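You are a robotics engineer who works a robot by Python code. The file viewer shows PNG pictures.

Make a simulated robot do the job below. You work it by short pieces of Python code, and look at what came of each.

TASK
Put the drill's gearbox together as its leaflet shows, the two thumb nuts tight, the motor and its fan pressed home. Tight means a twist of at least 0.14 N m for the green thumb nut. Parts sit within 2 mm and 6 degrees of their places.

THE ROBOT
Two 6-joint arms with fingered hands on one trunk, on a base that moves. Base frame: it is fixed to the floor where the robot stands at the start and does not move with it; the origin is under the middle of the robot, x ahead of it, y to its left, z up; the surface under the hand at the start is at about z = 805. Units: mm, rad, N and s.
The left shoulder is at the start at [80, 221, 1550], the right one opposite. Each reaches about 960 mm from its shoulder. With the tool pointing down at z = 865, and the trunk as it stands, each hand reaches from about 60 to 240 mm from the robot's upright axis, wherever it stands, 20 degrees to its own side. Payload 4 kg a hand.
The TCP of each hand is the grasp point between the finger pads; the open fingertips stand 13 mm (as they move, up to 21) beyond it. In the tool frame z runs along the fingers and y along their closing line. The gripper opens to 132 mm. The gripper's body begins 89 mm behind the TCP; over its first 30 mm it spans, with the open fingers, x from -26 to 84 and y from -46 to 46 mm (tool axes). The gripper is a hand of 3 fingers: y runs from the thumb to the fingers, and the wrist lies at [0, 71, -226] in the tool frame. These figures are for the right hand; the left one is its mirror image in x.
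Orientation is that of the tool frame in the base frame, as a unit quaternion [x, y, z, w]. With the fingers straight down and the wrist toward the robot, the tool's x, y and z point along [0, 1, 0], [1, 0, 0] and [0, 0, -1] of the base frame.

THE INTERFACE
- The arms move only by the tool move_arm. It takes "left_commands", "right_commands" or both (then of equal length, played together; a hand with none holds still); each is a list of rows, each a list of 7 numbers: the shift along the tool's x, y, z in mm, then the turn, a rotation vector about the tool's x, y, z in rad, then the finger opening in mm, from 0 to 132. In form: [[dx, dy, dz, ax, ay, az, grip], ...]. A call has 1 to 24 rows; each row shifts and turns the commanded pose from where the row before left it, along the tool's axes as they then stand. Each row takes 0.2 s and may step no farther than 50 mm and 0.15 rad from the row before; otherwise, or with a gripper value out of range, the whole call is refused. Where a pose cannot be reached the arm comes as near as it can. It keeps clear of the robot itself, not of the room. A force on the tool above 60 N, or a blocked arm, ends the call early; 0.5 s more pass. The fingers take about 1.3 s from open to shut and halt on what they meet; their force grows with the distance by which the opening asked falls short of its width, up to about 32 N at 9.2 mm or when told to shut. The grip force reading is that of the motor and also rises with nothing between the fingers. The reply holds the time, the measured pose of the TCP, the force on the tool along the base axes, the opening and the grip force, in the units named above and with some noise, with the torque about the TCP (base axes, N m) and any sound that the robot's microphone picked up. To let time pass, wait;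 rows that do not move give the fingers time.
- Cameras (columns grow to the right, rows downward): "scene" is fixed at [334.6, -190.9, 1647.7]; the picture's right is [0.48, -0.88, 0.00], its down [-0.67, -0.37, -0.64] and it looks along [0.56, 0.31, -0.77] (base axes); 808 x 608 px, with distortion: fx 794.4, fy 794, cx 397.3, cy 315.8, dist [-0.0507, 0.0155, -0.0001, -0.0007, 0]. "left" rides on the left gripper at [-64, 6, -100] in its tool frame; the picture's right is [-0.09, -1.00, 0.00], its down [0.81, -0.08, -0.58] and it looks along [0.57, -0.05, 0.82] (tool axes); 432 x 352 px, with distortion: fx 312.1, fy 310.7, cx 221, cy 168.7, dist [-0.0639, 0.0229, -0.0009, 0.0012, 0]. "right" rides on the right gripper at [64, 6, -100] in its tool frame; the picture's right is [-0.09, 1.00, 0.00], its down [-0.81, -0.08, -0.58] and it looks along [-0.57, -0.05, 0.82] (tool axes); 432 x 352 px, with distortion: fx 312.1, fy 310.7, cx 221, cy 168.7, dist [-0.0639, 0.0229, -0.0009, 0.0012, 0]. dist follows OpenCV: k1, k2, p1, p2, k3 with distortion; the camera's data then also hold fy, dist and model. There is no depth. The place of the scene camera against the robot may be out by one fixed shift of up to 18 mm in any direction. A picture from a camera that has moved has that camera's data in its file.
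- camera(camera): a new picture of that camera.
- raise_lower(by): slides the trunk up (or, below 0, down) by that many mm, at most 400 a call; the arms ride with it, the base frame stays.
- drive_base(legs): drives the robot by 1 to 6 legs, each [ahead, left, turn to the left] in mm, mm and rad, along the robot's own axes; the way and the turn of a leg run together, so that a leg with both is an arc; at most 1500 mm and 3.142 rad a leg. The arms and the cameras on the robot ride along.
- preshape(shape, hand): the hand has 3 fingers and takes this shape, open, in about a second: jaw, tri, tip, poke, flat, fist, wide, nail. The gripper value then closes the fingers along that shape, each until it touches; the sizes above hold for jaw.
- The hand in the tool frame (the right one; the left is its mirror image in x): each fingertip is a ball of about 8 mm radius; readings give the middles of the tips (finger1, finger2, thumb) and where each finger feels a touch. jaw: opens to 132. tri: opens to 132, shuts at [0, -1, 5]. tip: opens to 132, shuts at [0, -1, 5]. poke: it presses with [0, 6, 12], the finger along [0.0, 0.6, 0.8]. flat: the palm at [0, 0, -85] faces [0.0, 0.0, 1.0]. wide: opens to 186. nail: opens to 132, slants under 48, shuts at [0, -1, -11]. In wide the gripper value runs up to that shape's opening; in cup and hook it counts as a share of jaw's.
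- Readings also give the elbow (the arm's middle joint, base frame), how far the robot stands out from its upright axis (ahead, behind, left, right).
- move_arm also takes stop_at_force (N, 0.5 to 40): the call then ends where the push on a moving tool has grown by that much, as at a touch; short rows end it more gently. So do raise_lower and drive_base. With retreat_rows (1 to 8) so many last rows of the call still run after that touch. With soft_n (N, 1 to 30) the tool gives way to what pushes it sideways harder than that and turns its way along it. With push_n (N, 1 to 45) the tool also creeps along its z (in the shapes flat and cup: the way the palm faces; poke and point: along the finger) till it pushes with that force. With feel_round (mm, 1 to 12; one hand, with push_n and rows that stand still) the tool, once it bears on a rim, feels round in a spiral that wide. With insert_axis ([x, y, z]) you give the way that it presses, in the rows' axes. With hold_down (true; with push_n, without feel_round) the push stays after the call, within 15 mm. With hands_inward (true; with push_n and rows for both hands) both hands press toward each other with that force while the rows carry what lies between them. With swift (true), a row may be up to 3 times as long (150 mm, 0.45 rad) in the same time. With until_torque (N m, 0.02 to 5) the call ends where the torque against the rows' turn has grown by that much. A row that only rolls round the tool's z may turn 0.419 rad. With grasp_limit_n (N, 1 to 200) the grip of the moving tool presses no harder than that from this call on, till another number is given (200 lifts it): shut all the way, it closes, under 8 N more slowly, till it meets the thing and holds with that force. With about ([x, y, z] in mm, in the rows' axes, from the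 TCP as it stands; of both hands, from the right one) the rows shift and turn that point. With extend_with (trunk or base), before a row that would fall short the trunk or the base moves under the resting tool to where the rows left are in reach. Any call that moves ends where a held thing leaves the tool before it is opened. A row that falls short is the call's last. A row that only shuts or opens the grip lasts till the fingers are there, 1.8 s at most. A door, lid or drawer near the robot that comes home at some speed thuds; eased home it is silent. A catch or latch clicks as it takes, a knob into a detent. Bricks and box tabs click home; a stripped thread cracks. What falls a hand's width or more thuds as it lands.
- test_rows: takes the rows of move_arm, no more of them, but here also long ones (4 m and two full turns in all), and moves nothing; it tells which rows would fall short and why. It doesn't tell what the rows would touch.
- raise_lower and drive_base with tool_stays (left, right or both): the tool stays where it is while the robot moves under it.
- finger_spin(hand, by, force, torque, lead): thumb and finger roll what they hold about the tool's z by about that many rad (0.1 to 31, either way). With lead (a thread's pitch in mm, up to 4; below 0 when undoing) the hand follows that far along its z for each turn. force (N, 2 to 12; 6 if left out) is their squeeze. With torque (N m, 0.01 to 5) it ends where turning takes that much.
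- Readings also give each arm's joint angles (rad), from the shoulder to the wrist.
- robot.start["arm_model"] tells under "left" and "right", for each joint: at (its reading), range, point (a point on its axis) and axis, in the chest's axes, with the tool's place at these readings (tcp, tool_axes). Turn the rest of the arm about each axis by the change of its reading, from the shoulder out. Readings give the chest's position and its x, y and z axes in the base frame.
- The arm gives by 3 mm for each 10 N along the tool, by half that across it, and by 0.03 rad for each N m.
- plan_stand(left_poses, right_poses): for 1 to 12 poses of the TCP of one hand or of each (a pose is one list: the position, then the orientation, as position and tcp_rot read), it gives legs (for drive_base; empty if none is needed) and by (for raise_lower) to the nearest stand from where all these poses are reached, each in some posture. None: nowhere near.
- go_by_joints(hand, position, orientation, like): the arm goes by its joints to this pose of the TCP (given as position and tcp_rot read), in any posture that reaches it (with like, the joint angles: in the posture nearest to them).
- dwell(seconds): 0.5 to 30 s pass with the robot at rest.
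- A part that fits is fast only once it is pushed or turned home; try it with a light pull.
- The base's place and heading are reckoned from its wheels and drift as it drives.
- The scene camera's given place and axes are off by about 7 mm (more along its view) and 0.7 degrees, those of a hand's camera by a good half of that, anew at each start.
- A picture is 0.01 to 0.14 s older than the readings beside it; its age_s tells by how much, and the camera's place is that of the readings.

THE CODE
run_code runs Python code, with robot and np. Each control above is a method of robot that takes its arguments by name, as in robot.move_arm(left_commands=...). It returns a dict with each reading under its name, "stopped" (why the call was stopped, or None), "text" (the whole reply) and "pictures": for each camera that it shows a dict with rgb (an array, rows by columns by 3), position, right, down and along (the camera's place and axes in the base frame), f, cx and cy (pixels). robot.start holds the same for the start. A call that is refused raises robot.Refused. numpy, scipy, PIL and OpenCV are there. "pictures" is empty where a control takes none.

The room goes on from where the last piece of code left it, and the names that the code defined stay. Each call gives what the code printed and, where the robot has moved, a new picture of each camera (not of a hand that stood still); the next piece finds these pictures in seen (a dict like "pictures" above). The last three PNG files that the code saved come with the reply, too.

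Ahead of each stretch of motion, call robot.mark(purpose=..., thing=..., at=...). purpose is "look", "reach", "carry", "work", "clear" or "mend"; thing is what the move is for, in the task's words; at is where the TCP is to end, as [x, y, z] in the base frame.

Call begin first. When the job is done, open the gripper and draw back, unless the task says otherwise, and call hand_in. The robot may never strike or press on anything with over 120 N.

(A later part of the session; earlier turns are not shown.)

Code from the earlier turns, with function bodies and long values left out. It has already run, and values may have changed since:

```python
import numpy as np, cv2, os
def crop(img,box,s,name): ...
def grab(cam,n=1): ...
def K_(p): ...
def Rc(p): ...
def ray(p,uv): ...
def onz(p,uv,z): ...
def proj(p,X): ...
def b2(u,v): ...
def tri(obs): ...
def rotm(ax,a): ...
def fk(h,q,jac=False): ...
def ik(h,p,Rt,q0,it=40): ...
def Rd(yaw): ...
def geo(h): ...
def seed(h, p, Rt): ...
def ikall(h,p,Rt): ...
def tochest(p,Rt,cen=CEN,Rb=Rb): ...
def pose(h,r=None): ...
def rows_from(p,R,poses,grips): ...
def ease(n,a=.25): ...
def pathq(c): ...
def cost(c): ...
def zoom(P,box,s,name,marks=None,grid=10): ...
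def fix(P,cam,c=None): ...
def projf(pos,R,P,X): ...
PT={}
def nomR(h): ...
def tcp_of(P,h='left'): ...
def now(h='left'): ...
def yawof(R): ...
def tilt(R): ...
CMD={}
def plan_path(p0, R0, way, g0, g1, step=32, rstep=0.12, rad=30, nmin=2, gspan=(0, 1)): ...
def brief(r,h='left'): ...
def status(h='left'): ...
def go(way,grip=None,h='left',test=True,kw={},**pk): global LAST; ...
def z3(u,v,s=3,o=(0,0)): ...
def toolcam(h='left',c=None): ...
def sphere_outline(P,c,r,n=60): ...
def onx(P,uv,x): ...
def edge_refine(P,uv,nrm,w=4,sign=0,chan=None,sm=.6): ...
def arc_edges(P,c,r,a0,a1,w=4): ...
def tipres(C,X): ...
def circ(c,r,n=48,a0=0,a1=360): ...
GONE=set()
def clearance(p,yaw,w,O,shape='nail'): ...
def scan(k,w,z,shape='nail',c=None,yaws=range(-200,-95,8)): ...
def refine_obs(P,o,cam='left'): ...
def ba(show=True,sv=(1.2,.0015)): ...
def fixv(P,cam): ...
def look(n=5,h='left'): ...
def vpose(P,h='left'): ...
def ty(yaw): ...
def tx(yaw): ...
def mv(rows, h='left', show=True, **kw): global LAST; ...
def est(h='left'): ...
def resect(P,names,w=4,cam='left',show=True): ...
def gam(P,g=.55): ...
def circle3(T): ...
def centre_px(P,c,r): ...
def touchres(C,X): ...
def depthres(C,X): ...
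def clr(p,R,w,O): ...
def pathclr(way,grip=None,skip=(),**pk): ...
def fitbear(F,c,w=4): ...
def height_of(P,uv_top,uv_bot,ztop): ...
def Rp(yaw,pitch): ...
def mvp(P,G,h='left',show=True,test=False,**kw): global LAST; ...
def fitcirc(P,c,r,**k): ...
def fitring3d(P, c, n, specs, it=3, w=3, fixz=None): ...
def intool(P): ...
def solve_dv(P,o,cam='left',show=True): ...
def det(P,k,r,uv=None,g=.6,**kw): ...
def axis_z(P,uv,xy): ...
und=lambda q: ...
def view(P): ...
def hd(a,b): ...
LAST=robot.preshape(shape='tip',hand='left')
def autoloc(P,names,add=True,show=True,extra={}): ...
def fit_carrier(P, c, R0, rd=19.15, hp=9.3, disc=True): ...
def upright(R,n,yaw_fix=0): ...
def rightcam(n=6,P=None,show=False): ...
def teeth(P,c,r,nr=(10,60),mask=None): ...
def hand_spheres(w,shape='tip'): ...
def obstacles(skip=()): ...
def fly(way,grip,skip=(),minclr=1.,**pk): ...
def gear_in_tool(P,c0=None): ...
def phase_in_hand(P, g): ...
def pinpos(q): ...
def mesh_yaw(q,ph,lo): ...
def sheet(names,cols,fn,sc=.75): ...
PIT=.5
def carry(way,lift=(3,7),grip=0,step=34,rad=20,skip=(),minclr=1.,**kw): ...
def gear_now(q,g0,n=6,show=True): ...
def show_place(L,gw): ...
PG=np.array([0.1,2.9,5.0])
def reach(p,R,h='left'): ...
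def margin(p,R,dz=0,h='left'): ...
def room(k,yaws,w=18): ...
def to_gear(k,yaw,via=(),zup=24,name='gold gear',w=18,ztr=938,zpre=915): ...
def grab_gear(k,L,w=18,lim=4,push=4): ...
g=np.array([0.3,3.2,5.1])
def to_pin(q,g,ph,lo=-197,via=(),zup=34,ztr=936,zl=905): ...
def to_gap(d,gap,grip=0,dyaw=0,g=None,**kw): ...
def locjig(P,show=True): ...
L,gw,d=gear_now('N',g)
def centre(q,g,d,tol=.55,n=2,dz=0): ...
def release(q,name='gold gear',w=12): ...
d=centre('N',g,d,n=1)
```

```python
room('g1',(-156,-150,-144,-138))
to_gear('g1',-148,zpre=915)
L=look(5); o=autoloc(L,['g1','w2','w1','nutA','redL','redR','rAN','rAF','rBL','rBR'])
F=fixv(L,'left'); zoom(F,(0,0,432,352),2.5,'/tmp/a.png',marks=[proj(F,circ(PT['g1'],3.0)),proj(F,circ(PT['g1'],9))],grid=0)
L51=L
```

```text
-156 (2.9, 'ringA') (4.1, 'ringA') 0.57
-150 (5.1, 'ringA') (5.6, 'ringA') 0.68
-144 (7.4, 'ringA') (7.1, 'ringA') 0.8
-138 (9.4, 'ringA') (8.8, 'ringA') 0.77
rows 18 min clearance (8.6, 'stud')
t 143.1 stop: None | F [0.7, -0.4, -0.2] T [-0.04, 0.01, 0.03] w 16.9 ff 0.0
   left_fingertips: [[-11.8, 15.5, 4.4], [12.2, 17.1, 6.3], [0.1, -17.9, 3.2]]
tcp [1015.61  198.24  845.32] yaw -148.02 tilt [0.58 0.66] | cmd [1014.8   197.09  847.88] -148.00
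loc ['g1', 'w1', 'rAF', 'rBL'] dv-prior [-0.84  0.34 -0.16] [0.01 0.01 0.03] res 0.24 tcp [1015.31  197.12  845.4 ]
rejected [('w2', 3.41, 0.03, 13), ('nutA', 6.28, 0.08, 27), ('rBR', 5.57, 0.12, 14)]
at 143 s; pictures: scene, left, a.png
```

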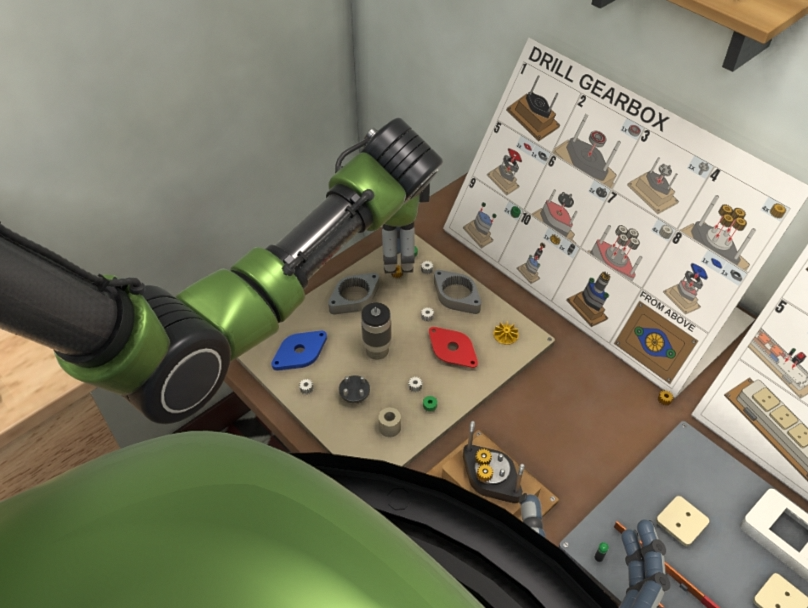

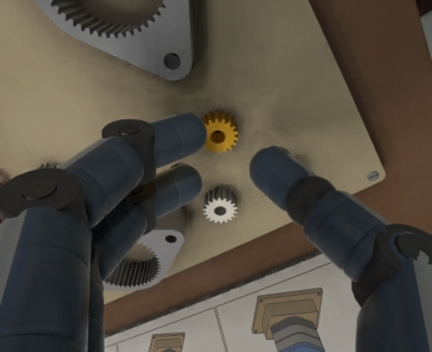

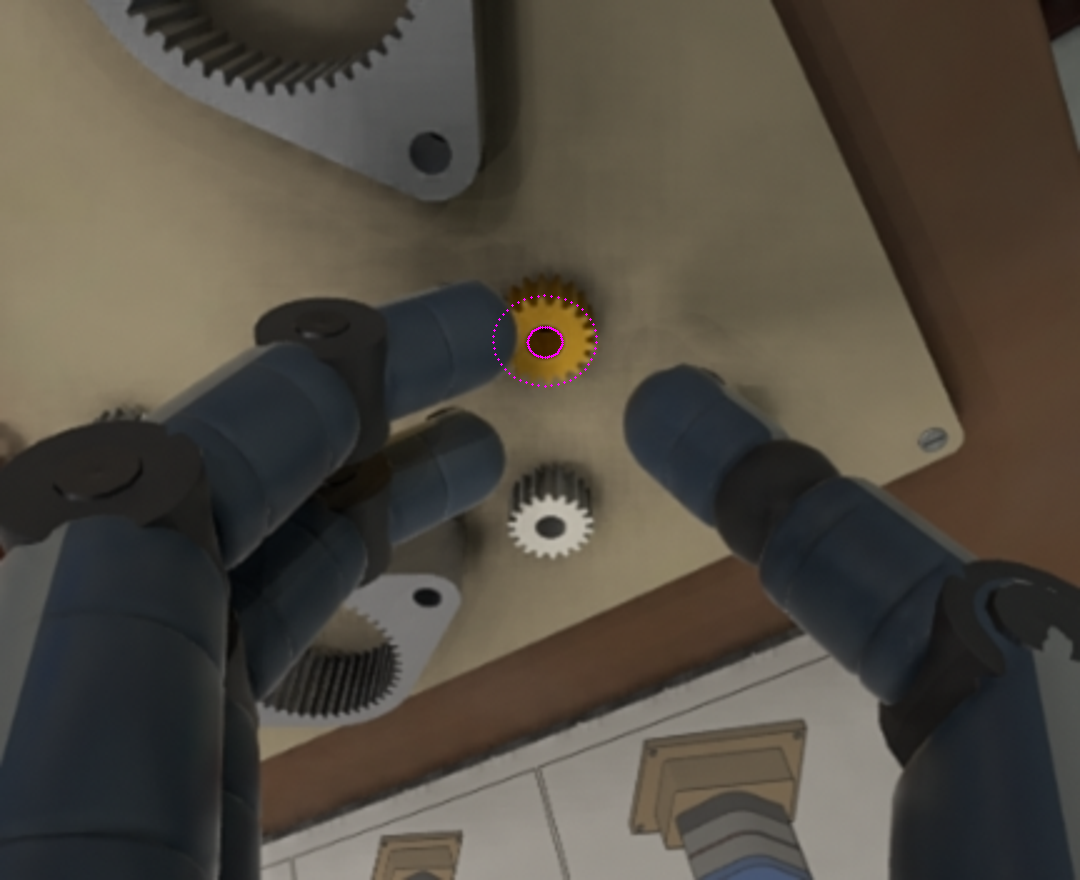

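```python
A=grab_gear('g1',L51); LA4=A
g=gear_in_tool(A,PG)[0]; ph,alls=phase_in_hand(A,g); print(g,ph,alls)
O=obstacles()
for yaw in range(-212,-178,4):
    R=Rp(yaw,PIT); pT=pinpos('S')-R@g; print(yaw,min(clr(pT+[0,0,z],R,12,O) for z in (8,15,25,35,45)),margin(pT+[0,0,8],R),margin(np.r_[pT[:2],938],R))
print(mesh_yaw('S',ph,-210),mesh_yaw('E',ph,-190))
```

```text
to go [ -0.52  -0.06 -21.5 ]
t 145.2 stop: None | F [-0.9, -0.9, 5.1] T [-0.07, 0.07, -0.05] w 17.5 ff 0.1
   left_mean force: [-0.81, -0.31, 3.51]
   left_fingertips: [[-11.8, 15.5, 4.4], [12.2, 15.5, 4.5], [0.1, -17.9, 3.2]]
   left_touch: [[-10.7, 14.9, 14.1], [11.6, 14.9, 13.7], [1.6, -19.0, 15.0]]
   est [1015.67  197.26  824.15] moved [ 0.95  1.27 -2.67] cmd [1015.67  197.26  824.15] yaw -148.00
z 824.1509265368143
t 146.3 stop: None | F [-0.5, 0.2, 4.7] T [0.02, 0.01, 0.01] w 7.1 ff 4.0
   left_mean force: [0.04, -0.08, 4.58]
   left_fingertips: [[-12.3, 12.3, 4.9], [12.1, 11.3, 5.0], [0.2, -11.4, 3.8]]
   left_touch: [[-9.5, 8.3, 10.3], [8.8, 7.4, 10.4], [-0.5, -6.2, 7.2]]
   est [1015.81  198.01  824.35] moved [0.14 0.75 0.2 ] cmd [1015.81  198.01  824.35] yaw -147.88
t 146.8 stop: None | F [-1.1, -0.3, 4.1] T [-0.01, -0.01, 0.0] w 7.5 ff 3.2
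   left_mean force: [0.1, -0.04, 3.77]
   left_fingertips: [[-12.3, 12.3, 4.9], [12.0, 10.4, 3.9], [0.2, -11.4, 3.8]]
   left_touch: [[-7.0, 8.9, 6.9], [8.4, 7.3, 9.9], [-0.2, -8.2, 8.1]]
   est [1015.53  197.9   824.15] moved [-0.27 -0.11 -0.2 ] cmd [1015.53  197.9   824.15] yaw -147.87
[-0.04  2.9   5.  ] 0.21481550782718273 [np.float64(-0.1), np.float64(0.7), np.float64(-0.4), np.float64(0.7)]
-212 (9.3, 'stud') 0.19 0.15
-208 (8.1, 'stud') 0.27 0.23
-204 (7.0, 'stud') 0.35 0.29
-200 (5.8, 'stud') 0.42 0.36
-196 (4.6, 'stud') 0.5 0.43
-192 (3.5, 'stud') 0.57 0.49
-188 (2.3, 'stud') 0.62 0.47
-184 (1.2, 'stud') 0.58 0.44
-180 (0.0, 'stud') 0.55 0.41
-194.04912872650192 -184.04912872650198
at 147 s; pictures: scene, left
```

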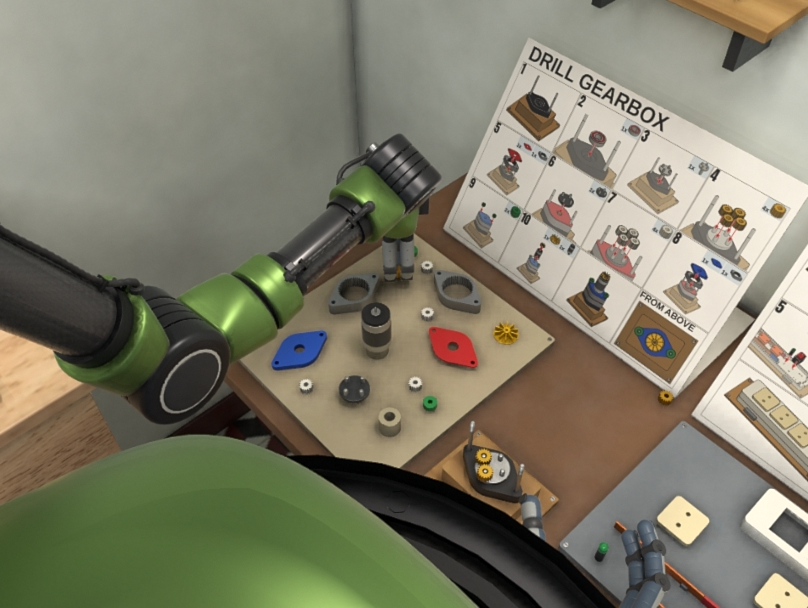

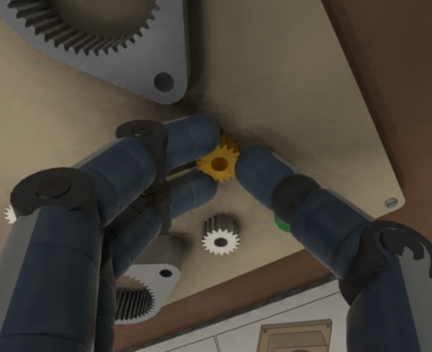

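```python
way,pT=to_pin('S',g,ph,lo=-210,zl=915,ztr=938)
robot.mark(purpose='carry',thing='gold gear',at=[float(x) for x in pT+[0,0,9]])
carry(way,skip=('g1',),step=38); GONE.add('g1')
L,gw,d=gear_now('S',g); L52=L; show_place(L,gw); print(phase_in_hand(L,g),ph)
```

```text
yaw -194.04912872650192
clear at pin (4.1, 'stud') margins 0.53 0.46
rows 18 min clr (2.6, 'stud')
t 151.9 stop: None | F [0.4, -0.1, -0.5] T [0.0, -0.02, 0.07] w 8.3 ff 3.0
   left_fingertips: [[-12.3, 12.3, 4.9], [11.4, 11.2, 4.9], [0.2, -11.4, 3.8]]
   left_touch: [[-6.2, 7.6, 5.4], [6.3, 7.1, 4.9], [-0.4, -5.1, 5.0]]
   est [763.14 -75.69 902.86] moved [-252.39 -273.59   78.71] cmd [764.37 -74.86 905.53] yaw -194.02 tilt [ 0.38 -0.07]
loc ['sLt'] dv-prior [-0.81  0.2  -0.11] [ 0.    0.01 -0.  ] res 0.03 tcp [762.33 -75.49 902.75]
in tool [-0.15  2.76  5.  ] (np.float64(3.1687303687207025), 0.0264347932296376, 48) used [0.05 2.74 5.3 ] | d [  1.92   0.75 -30.94] gap 21.635002846213364
(np.float64(-0.8366055219111104), [np.float64(0.3), np.float64(-2.3), np.float64(-0.2), np.float64(-2.0)]) 0.21481550782718273
at 152 s; pictures: scene, left, a.png, b.png
```

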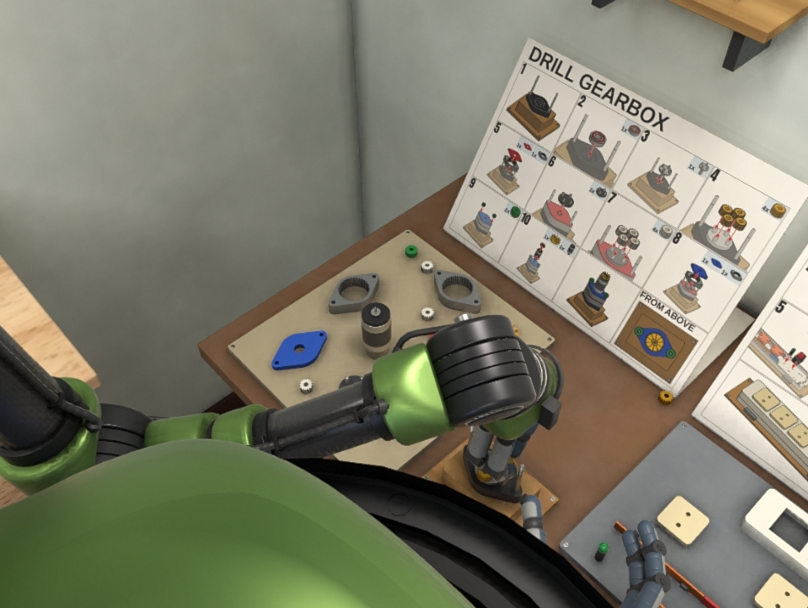

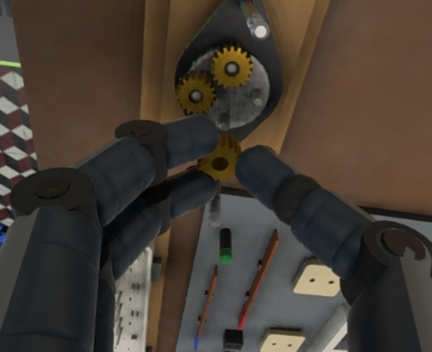

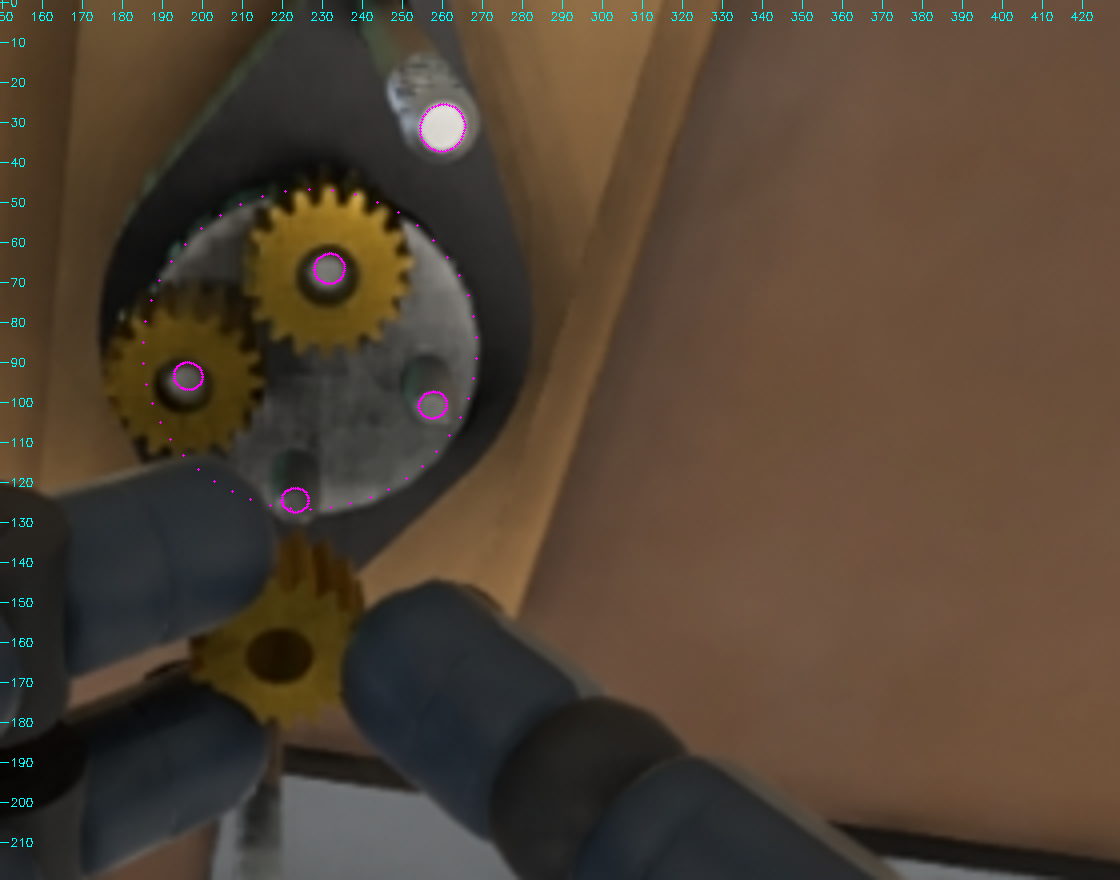

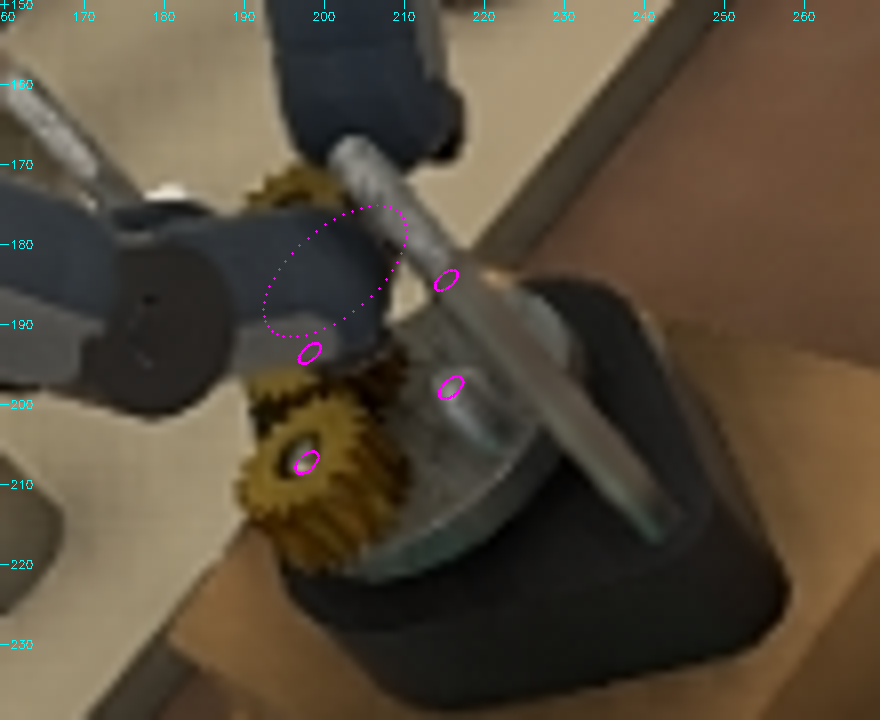

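```python
L=look(10); locjig(L); G=gam(fixv(L,'left'),.7); offs=[]
for q in 'NWES':
    c,r,m,e=fitcirc(G,pinpos(q)-[0,.3,0],1.6,w=1.8,sign=-1,thr=.6,it=3); print(q,c-pinpos(q),round(r,2),round(m,2),len(e))
for q in 'NW':
    c,r,m,e=fitcirc(G,pinpos(q)+[0,0,.3],3.1,w=3,sign=1,thr=1.5,it=3); print('bore',q,c-pinpos(q),round(r,2),round(m,2),len(e))
zoom(G,(170,40,290,140),9,'/tmp/a.png',marks=[proj(G,pinpos(q)) for q in 'NWES'],grid=10)
```

```text
loc ['sLt'] dv-prior [-0.81  0.2  -0.11] [ 0.    0.01 -0.  ] res 0.03 tcp [762.33 -75.49 902.75]
N [-0.28 -0.41  0.  ] 1.79 0.04 48
W [-0.5  -0.85  0.  ] 1.93 0.03 48
E [-0.17 -0.33  0.  ] 1.77 0.09 48
S [-0.75 -0.79  0.  ] 1.83 0.09 46
bore N [-0.28 -0.65  0.3 ] 3.28 0.03 48
bore W [-0.66 -0.86  0.3 ] 3.34 0.04 48
at 152 s; pictures: a.png
```

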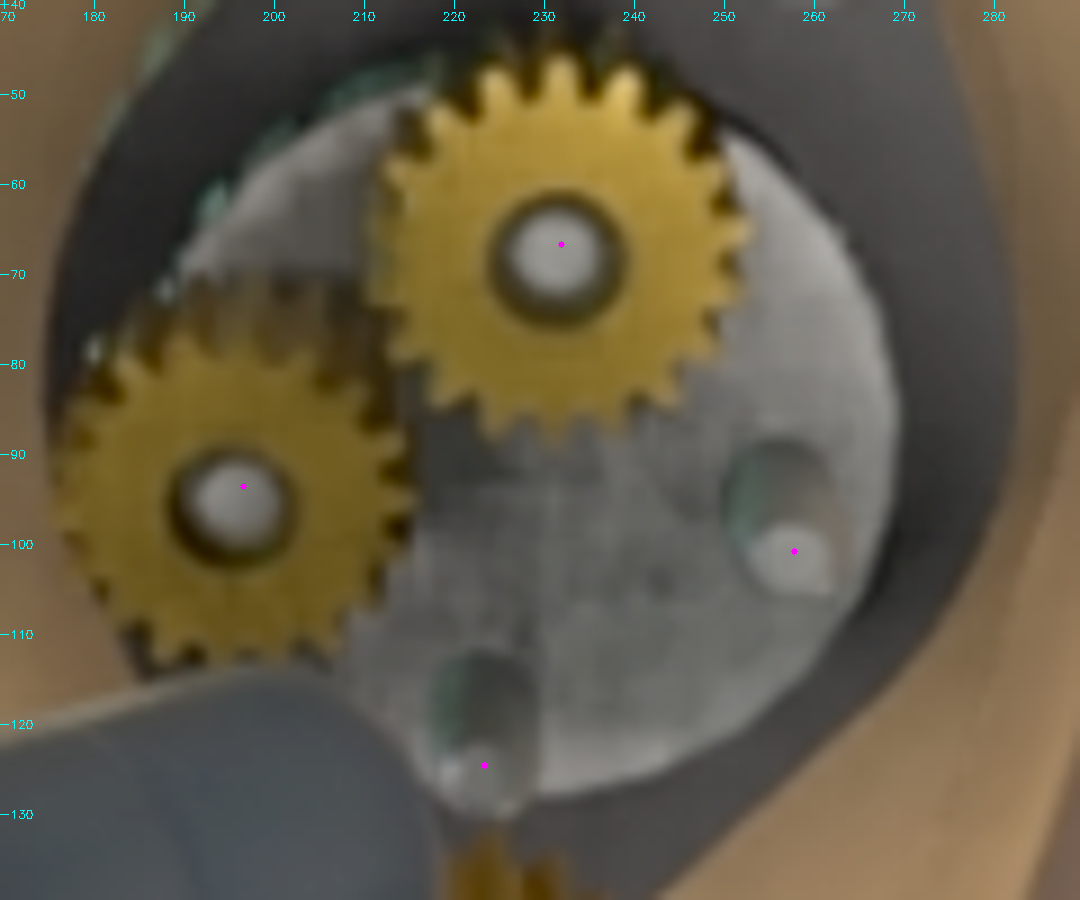

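```python
_locjig0=locjig
def locjig(P,show=True):
    o=dict(_locjig0(P,show=False))
    for it in range(2):
        G=gam(fixv(P,'left'),.7); o2={}
        for q in 'NWES':
            PT['pin'+q]=pinpos(q); u=proj(G,PT['pin'+q])
            if not(8<u[0]<424 and 8<u[1]<344): continue
            c,r,m,e=fitcirc(G,pinpos(q),1.7,w=2.2 if it==0 else 1.6,sign=-1,thr=.8,it=3)
            if len(e)>=46 and m<.075 and 1.45<r<2.05 and np.linalg.norm(c-pinpos(q))<1.2: o2['pin'+q]=tuple(proj(G,c))
        if o or o2: solve_dv(P,{**o,**o2},show=show and it==1)
    o.update(o2); P['ok']=len(o)>1
    return o
L,gw,d=gear_now('S',g)
to_gap(d,.6)
L,gw,d=gear_now('S',g); L53=L; show_place(L,gw)
```

```text
loc ['sLt', 'pinN', 'pinW'] dv-prior [-0.62 -0.25 -2.27] [ 0.07 -0.01 -0.03] res 0.65 tcp [762.53 -75.93 900.59]
in tool [-0.15  2.76  5.  ] (np.float64(3.164433487863158), 0.026285814447428058, 48) used [0.05 2.74 5.3 ] | d [  1.72   1.19 -28.78] gap 19.47716788320265
t 153.1 stop: None | F [0.6, 0.7, 0.9] T [0.01, 0.03, 0.01] w 8.3 ff 2.3
   left_fingertips: [[-12.3, 12.3, 4.9], [11.4, 11.2, 4.9], [0.2, -11.4, 3.8]]
   left_touch: [[-6.2, 7.8, 4.5], [6.5, 7.4, 4.9], [-0.9, -4.6, 4.5]]
   est [767.02 -74.75 882.8 ] moved [  3.87   0.94 -20.06] cmd [766.09 -73.67 886.65] yaw -193.96
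loc ['sLt'] dv-prior [ 0.69  1.16 -0.25] [ 0.01 -0.01  0.  ] res 0.03 tcp [767.71 -73.59 882.55]
in tool [-0.14  2.77  5.  ] (np.float64(3.134575240751442), 0.021461322989198228, 48) used [0.06 2.75 5.29] | d [ -3.45  -1.16 -10.74] gap 1.4362731505915
at 153 s; pictures: scene, left, a.png, b.png
```

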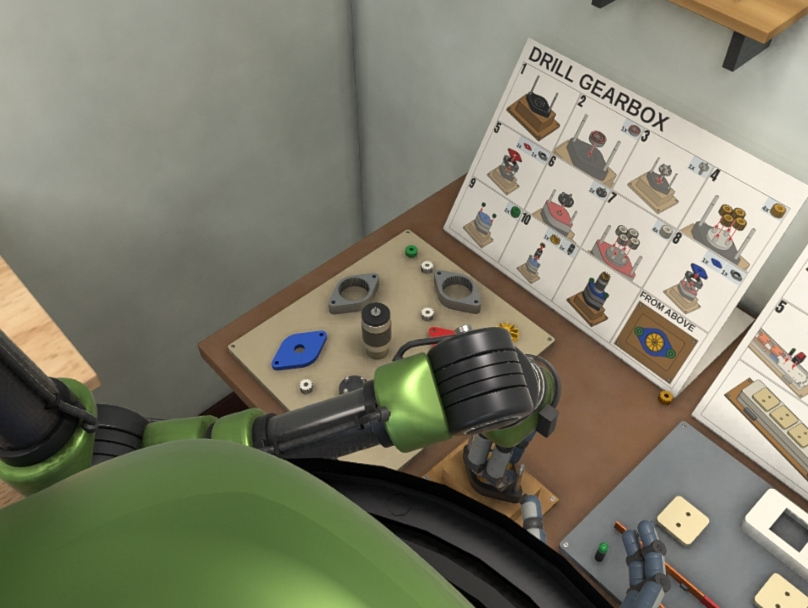

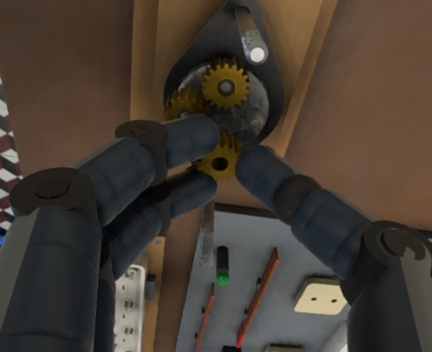

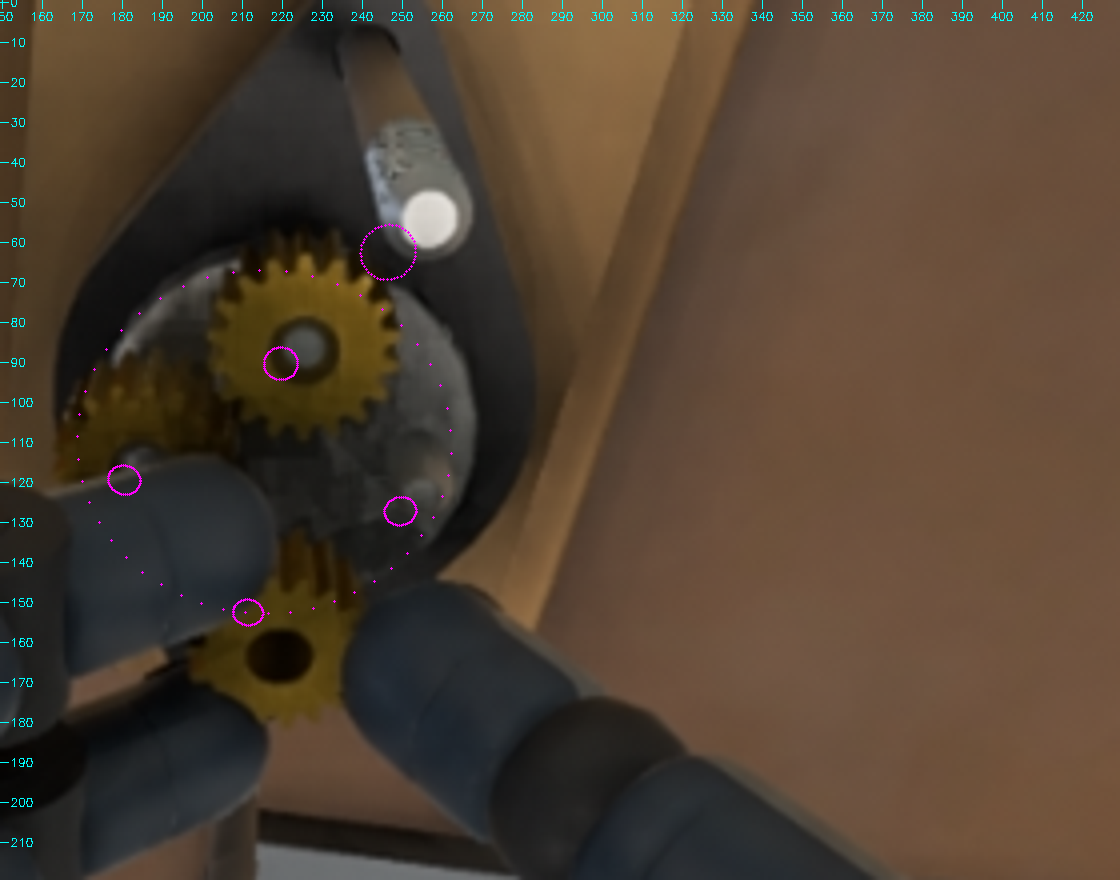

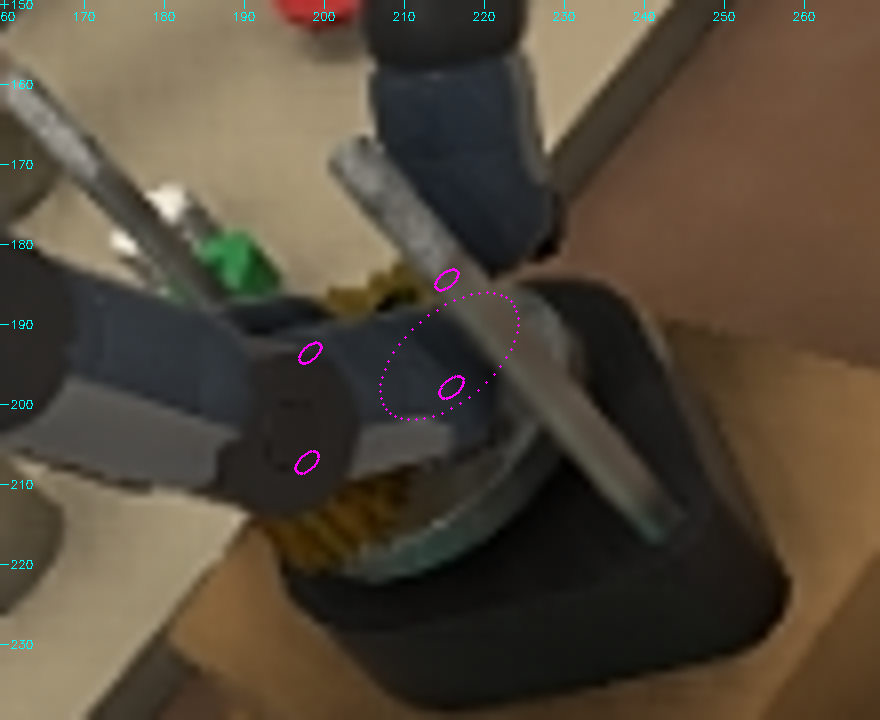

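```python
JL={'sLt':(1.52,0),'b2':(2.85,-1),'b4':(2.85,-1),'b1':(2.85,-1),'b3':(2.85,-1)}
def cands(G,X,r0,sign,span=3.2,tolr=.2,mmax=.08,nmin=44,thr=.8):
    u=proj(G,X); out=[]
    if not(6<u[0]<426 and 6<u[1]<346): return out
    px=312/np.linalg.norm(X-G['position']); st=r0*.6
    gr=np.arange(-span,span+.01,st); gr=gr-gr.mean()
    for dx in gr:
        for dy in gr:
            c,r,m,e=fitcirc(G,X+[dx,dy,0],r0,w=min(4,r0*px*.7),sign=sign,thr=thr,it=2)
            if len(e)<nmin-8 or abs(r-r0)>.6: continue
            c,r,m,e=fitcirc(G,c,r0,w=1.6,sign=sign,thr=thr,it=2)
            if len(e)>=nmin and m<mmax and abs(r-r0)<tolr and np.linalg.norm(c-X)<span+1 and not any(np.linalg.norm(c-o[0])<.3 for o in out): out.append((c,r,m))
    return out
import itertools
def locjig(P,show=True,extra=()):
    P['dv']=np.r_[(P['rd']-tcp_of(P,'left')[0])*.5+[-.7,.1,-.7],0,0,0]; G=gam(fixv(P,'left'),.7); C={}
    for k,(r0,sg) in JL.items(): C[k]=cands(G,PT[k],r0,sg,tolr=.22)
    if PINS[0]:
        for q in 'NWES':
            PT['pin'+q]=pinpos(q); C['pin'+q]=cands(G,PT['pin'+q],1.72,-1,tolr=.3,mmax=.075,nmin=46)
    C={k:[tuple(proj(G,c[0])) for c in v] for k,v in C.items() if v}
    best=None
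    for combo in itertools.product(*[v[:3]+[None] for v in C.values()]):
        o={k:u for k,u in zip(C,combo) if u is not None}
        if not o or (best and len(o)<len(best[1])): continue
        solve_dv(P,o,show=False); res=np.abs(proj(fixv(P,'left'),np.array([PT[k] for k in o]))-np.array(list(o.values()))).max()
        pr=np.linalg.norm(P['dv'][:3]-(P['rd']-tcp_of(P,'left')[0])*.5-[-.7,.1,-.7])
        if res<.9 and pr<3:
            sc=-len(o)+res*.3+pr*.1
            if best is None or sc<best[0]: best=(sc,o)
    P['ok']=bool(best) and len(best[1])>1
    if not best: print('NO LANDMARK',C); return {}
    return solve_dv(P,best[1],show=show)
PINS=[True]
import time; t0=time.time()
L,gw,d=gear_now('S',g); L53=L; show_place(L,gw); print(time.time()-t0)
```

```text
loc ['pinN'] dv-prior [-1.55  0.1   0.  ] [ 0.    0.02 -0.01] res 0.06 tcp [765.47 -74.65 882.8 ]
in tool [-0.14  2.77  5.  ] (np.float64(3.1336351796505015), 0.023252556086362564, 48) used [0.06 2.75 5.29] | d [ -1.21  -0.09 -10.99] gap 1.6899860115118592
29.80863881111145
at 153 s; pictures: a.png, b.png
```

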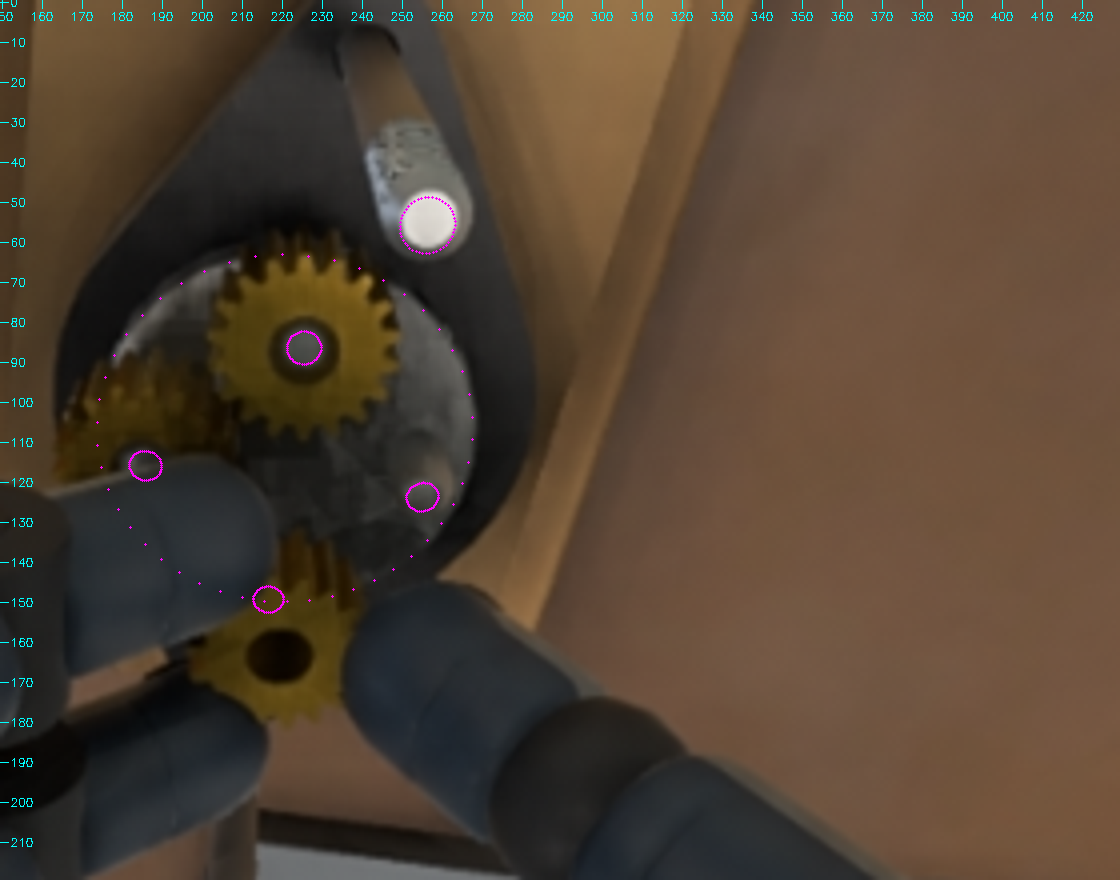

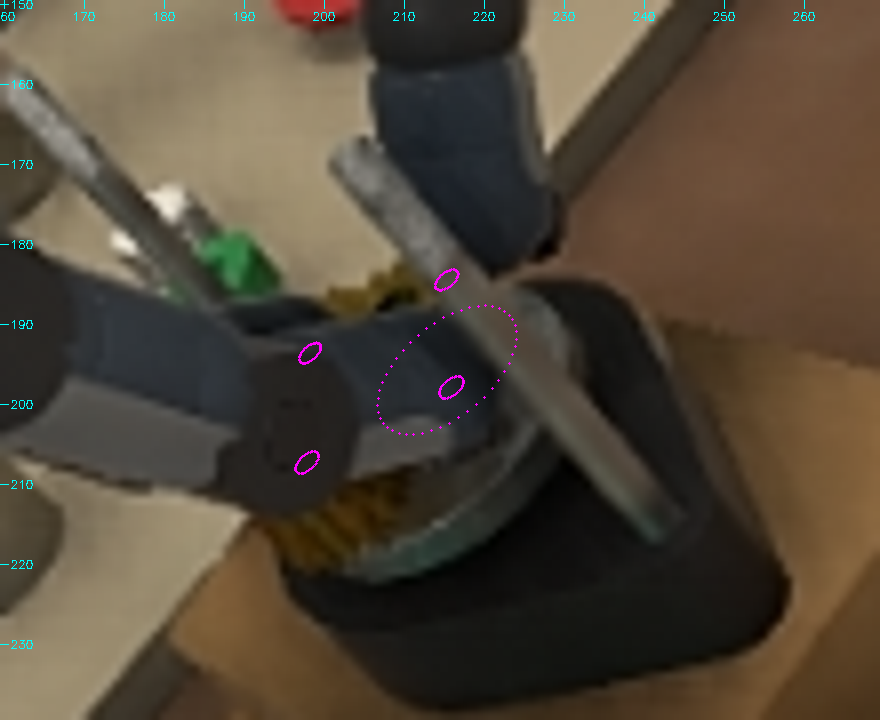

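```python
mv([((-1.1,-.2,-1.2),0),((0,0,0),0)])
L,gw,d=gear_now('S',g); L54=L; show_place(L,gw)
```

```text
t 153.6 stop: None | F [0.6, 0.6, 2.0] T [0.02, -0.01, 0.03] w 8.5 ff 2.3
   left_fingertips: [[-11.4, 11.0, 3.1], [12.2, 10.0, 5.4], [0.2, -11.4, 3.8]]
   left_touch: [[-9.5, 9.0, 8.7], [5.2, 7.2, 4.4], [-1.4, -5.6, 4.7]]
   est [765.19 -74.35 882.22] moved [-1.82  0.4  -0.58] cmd [764.99 -73.87 885.45] yaw -194.00
loc ['sLt', 'pinN'] dv-prior [-0.12  0.02 -0.7 ] [ 0.04 -0.01 -0.  ] res 0.37 tcp [765.07 -74.33 881.52]
in tool [-0.02  2.6   5.  ] (np.float64(3.120743590507593), 0.04315230949558768, 48) used [0.12 2.59 5.2 ] | d [-0.96 -0.33 -9.8 ] gap 0.5001378449198448
at 154 s; pictures: scene, a.png, b.png
```

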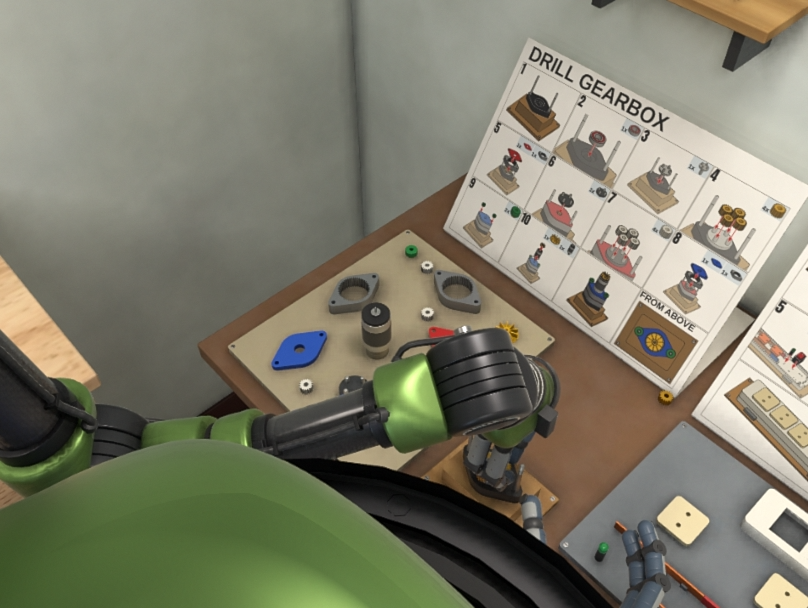

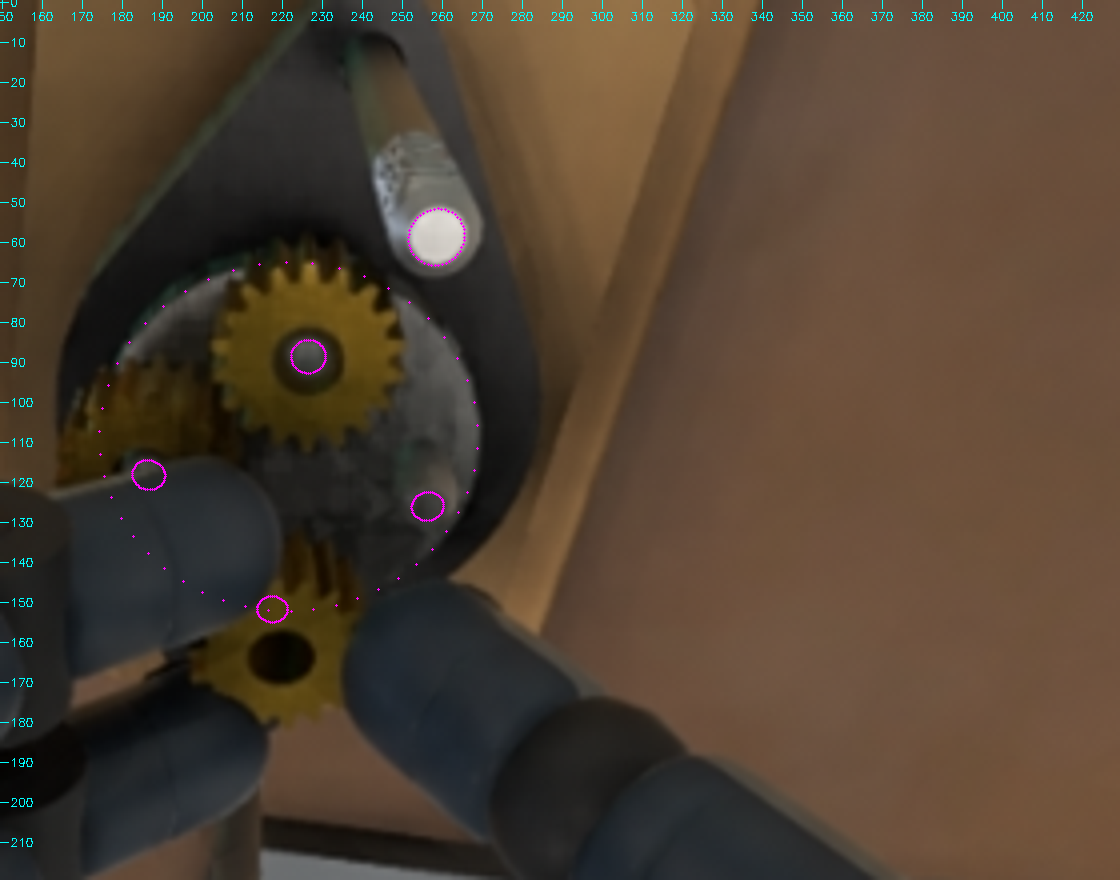

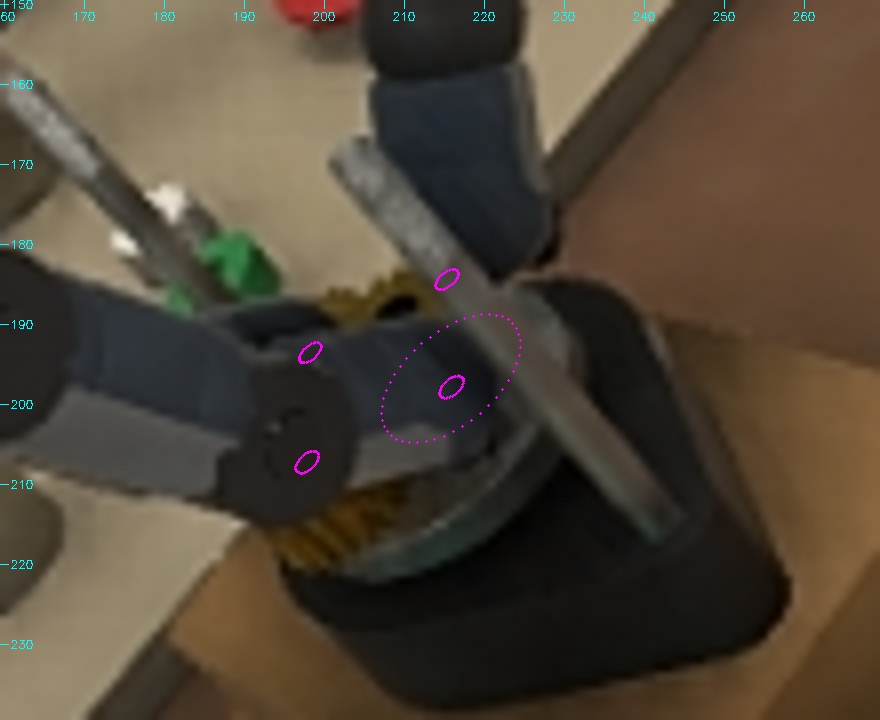

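```python
mv([((-.8,-.3,.6),0),((0,0,0),0)])
L,gw,d=gear_now('S',g); L55=L
if np.hypot(*d[:2])<.6 and L['ok']: L56=release('S',w=13)
else: show_place(L,gw)
```

```text
t 154.4 stop: None | F [0.8, -0.3, 1.7] T [0.05, 0.03, -0.01] w 7.5 ff 2.7
   left_fingertips: [[-11.9, 11.3, 5.1], [12.2, 10.0, 5.4], [0.6, -13.1, 3.8]]
   left_touch: [[-10.8, 8.6, 11.2], [6.2, 6.2, 5.7], [-1.1, -6.0, 5.7]]
   est [764.95 -75.04 882.02] moved [-0.25 -0.69 -0.19] cmd [764.19 -74.17 886.05] yaw -193.95
loc ['pinN'] dv-prior [-0.55  0.85 -0.27] [ 0.01  0.01 -0.  ] res 0.04 tcp [764.4  -74.19 881.75]
in tool [-0.04  2.    5.  ] (np.float64(3.0831150949775536), 0.07527404914277169, 48) used [0.11 1.99 5.22] | d [ -0.87  -0.32 -10.02] gap 0.7245767319156577
at 154 s; pictures: scene, a.png, b.png
```

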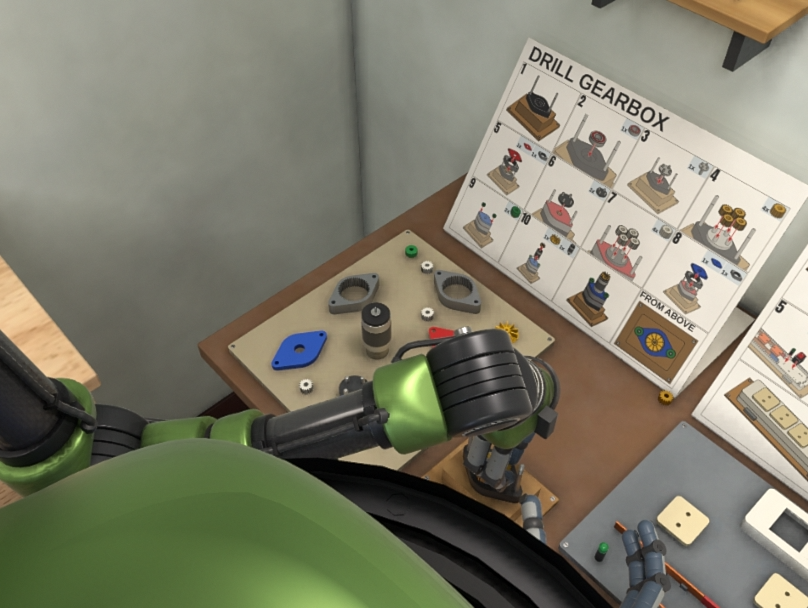

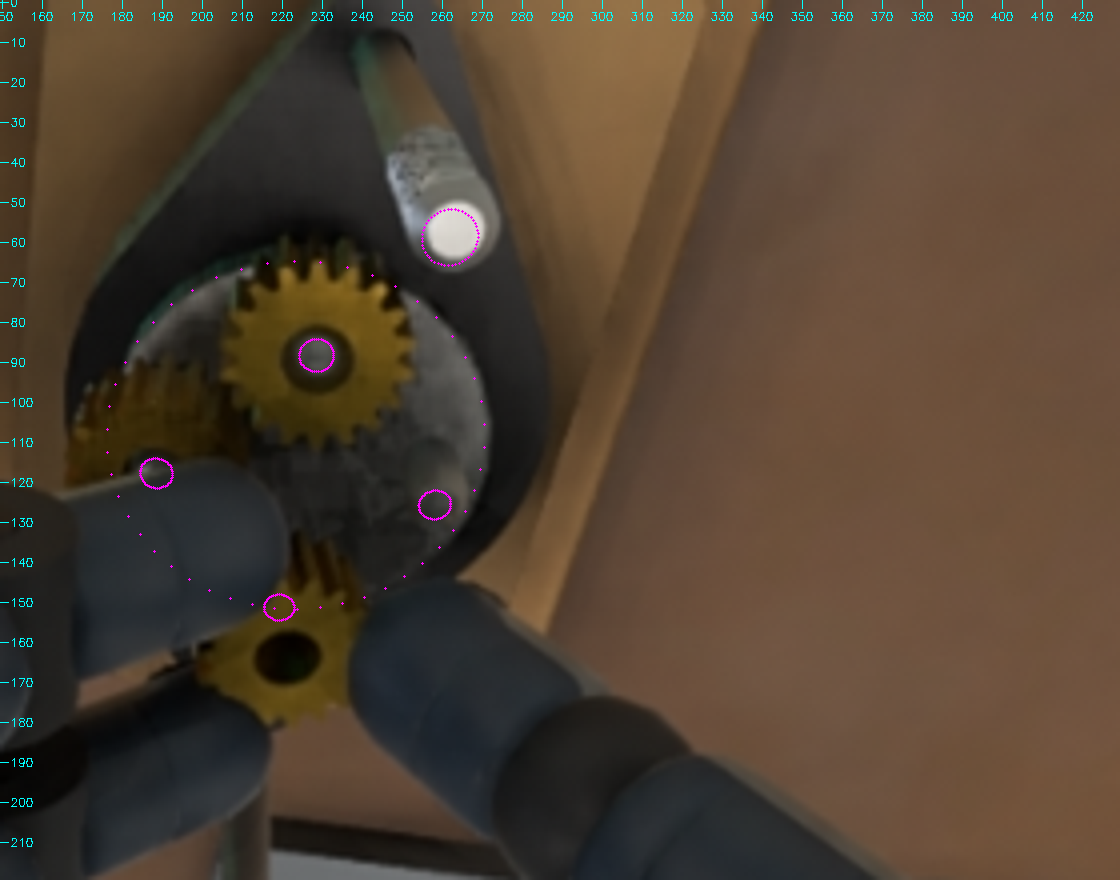

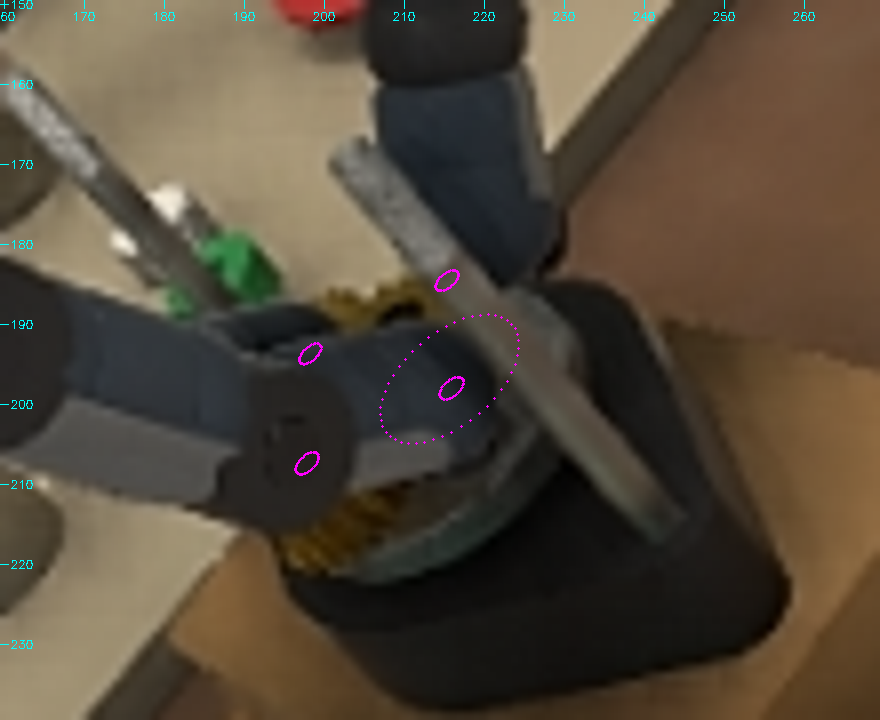

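```python
mv([((0,-.1,1.2),0),((0,0,0),0)])
L,gw,d=gear_now('S',g); L55=L
if np.hypot(*d[:2])<.6: L56=release('S',w=13)
else: show_place(L,gw)
```

```text
t 155.1 stop: None | F [-0.1, 1.1, 0.9] T [0.04, 0.01, 0.0] w 6.6 ff 2.7
   left_fingertips: [[-11.9, 11.3, 5.1], [12.1, 9.9, 3.9], [0.6, -13.1, 3.8]]
   left_touch: [[-7.8, 7.6, 8.7], [5.8, 6.6, 5.1], [0.5, -5.1, 6.0]]
   est [764.16 -75.11 883.24] moved [-0.79 -0.07  1.22] cmd [764.19 -74.27 887.25] yaw -194.04
loc ['pinN'] dv-prior [-0.1   0.92 -0.3 ] [ 0.01  0.   -0.  ] res 0.04 tcp [764.05 -74.18 882.94]
in tool [-0.38  2.09  5.  ] (np.float64(3.108432953533776), 0.08500262869310249, 48) used [-0.07  2.06  5.47] | d [ -0.49  -0.51 -10.95] gap 1.6537385881965285
at 155 s; pictures: scene, a.png, b.png
```

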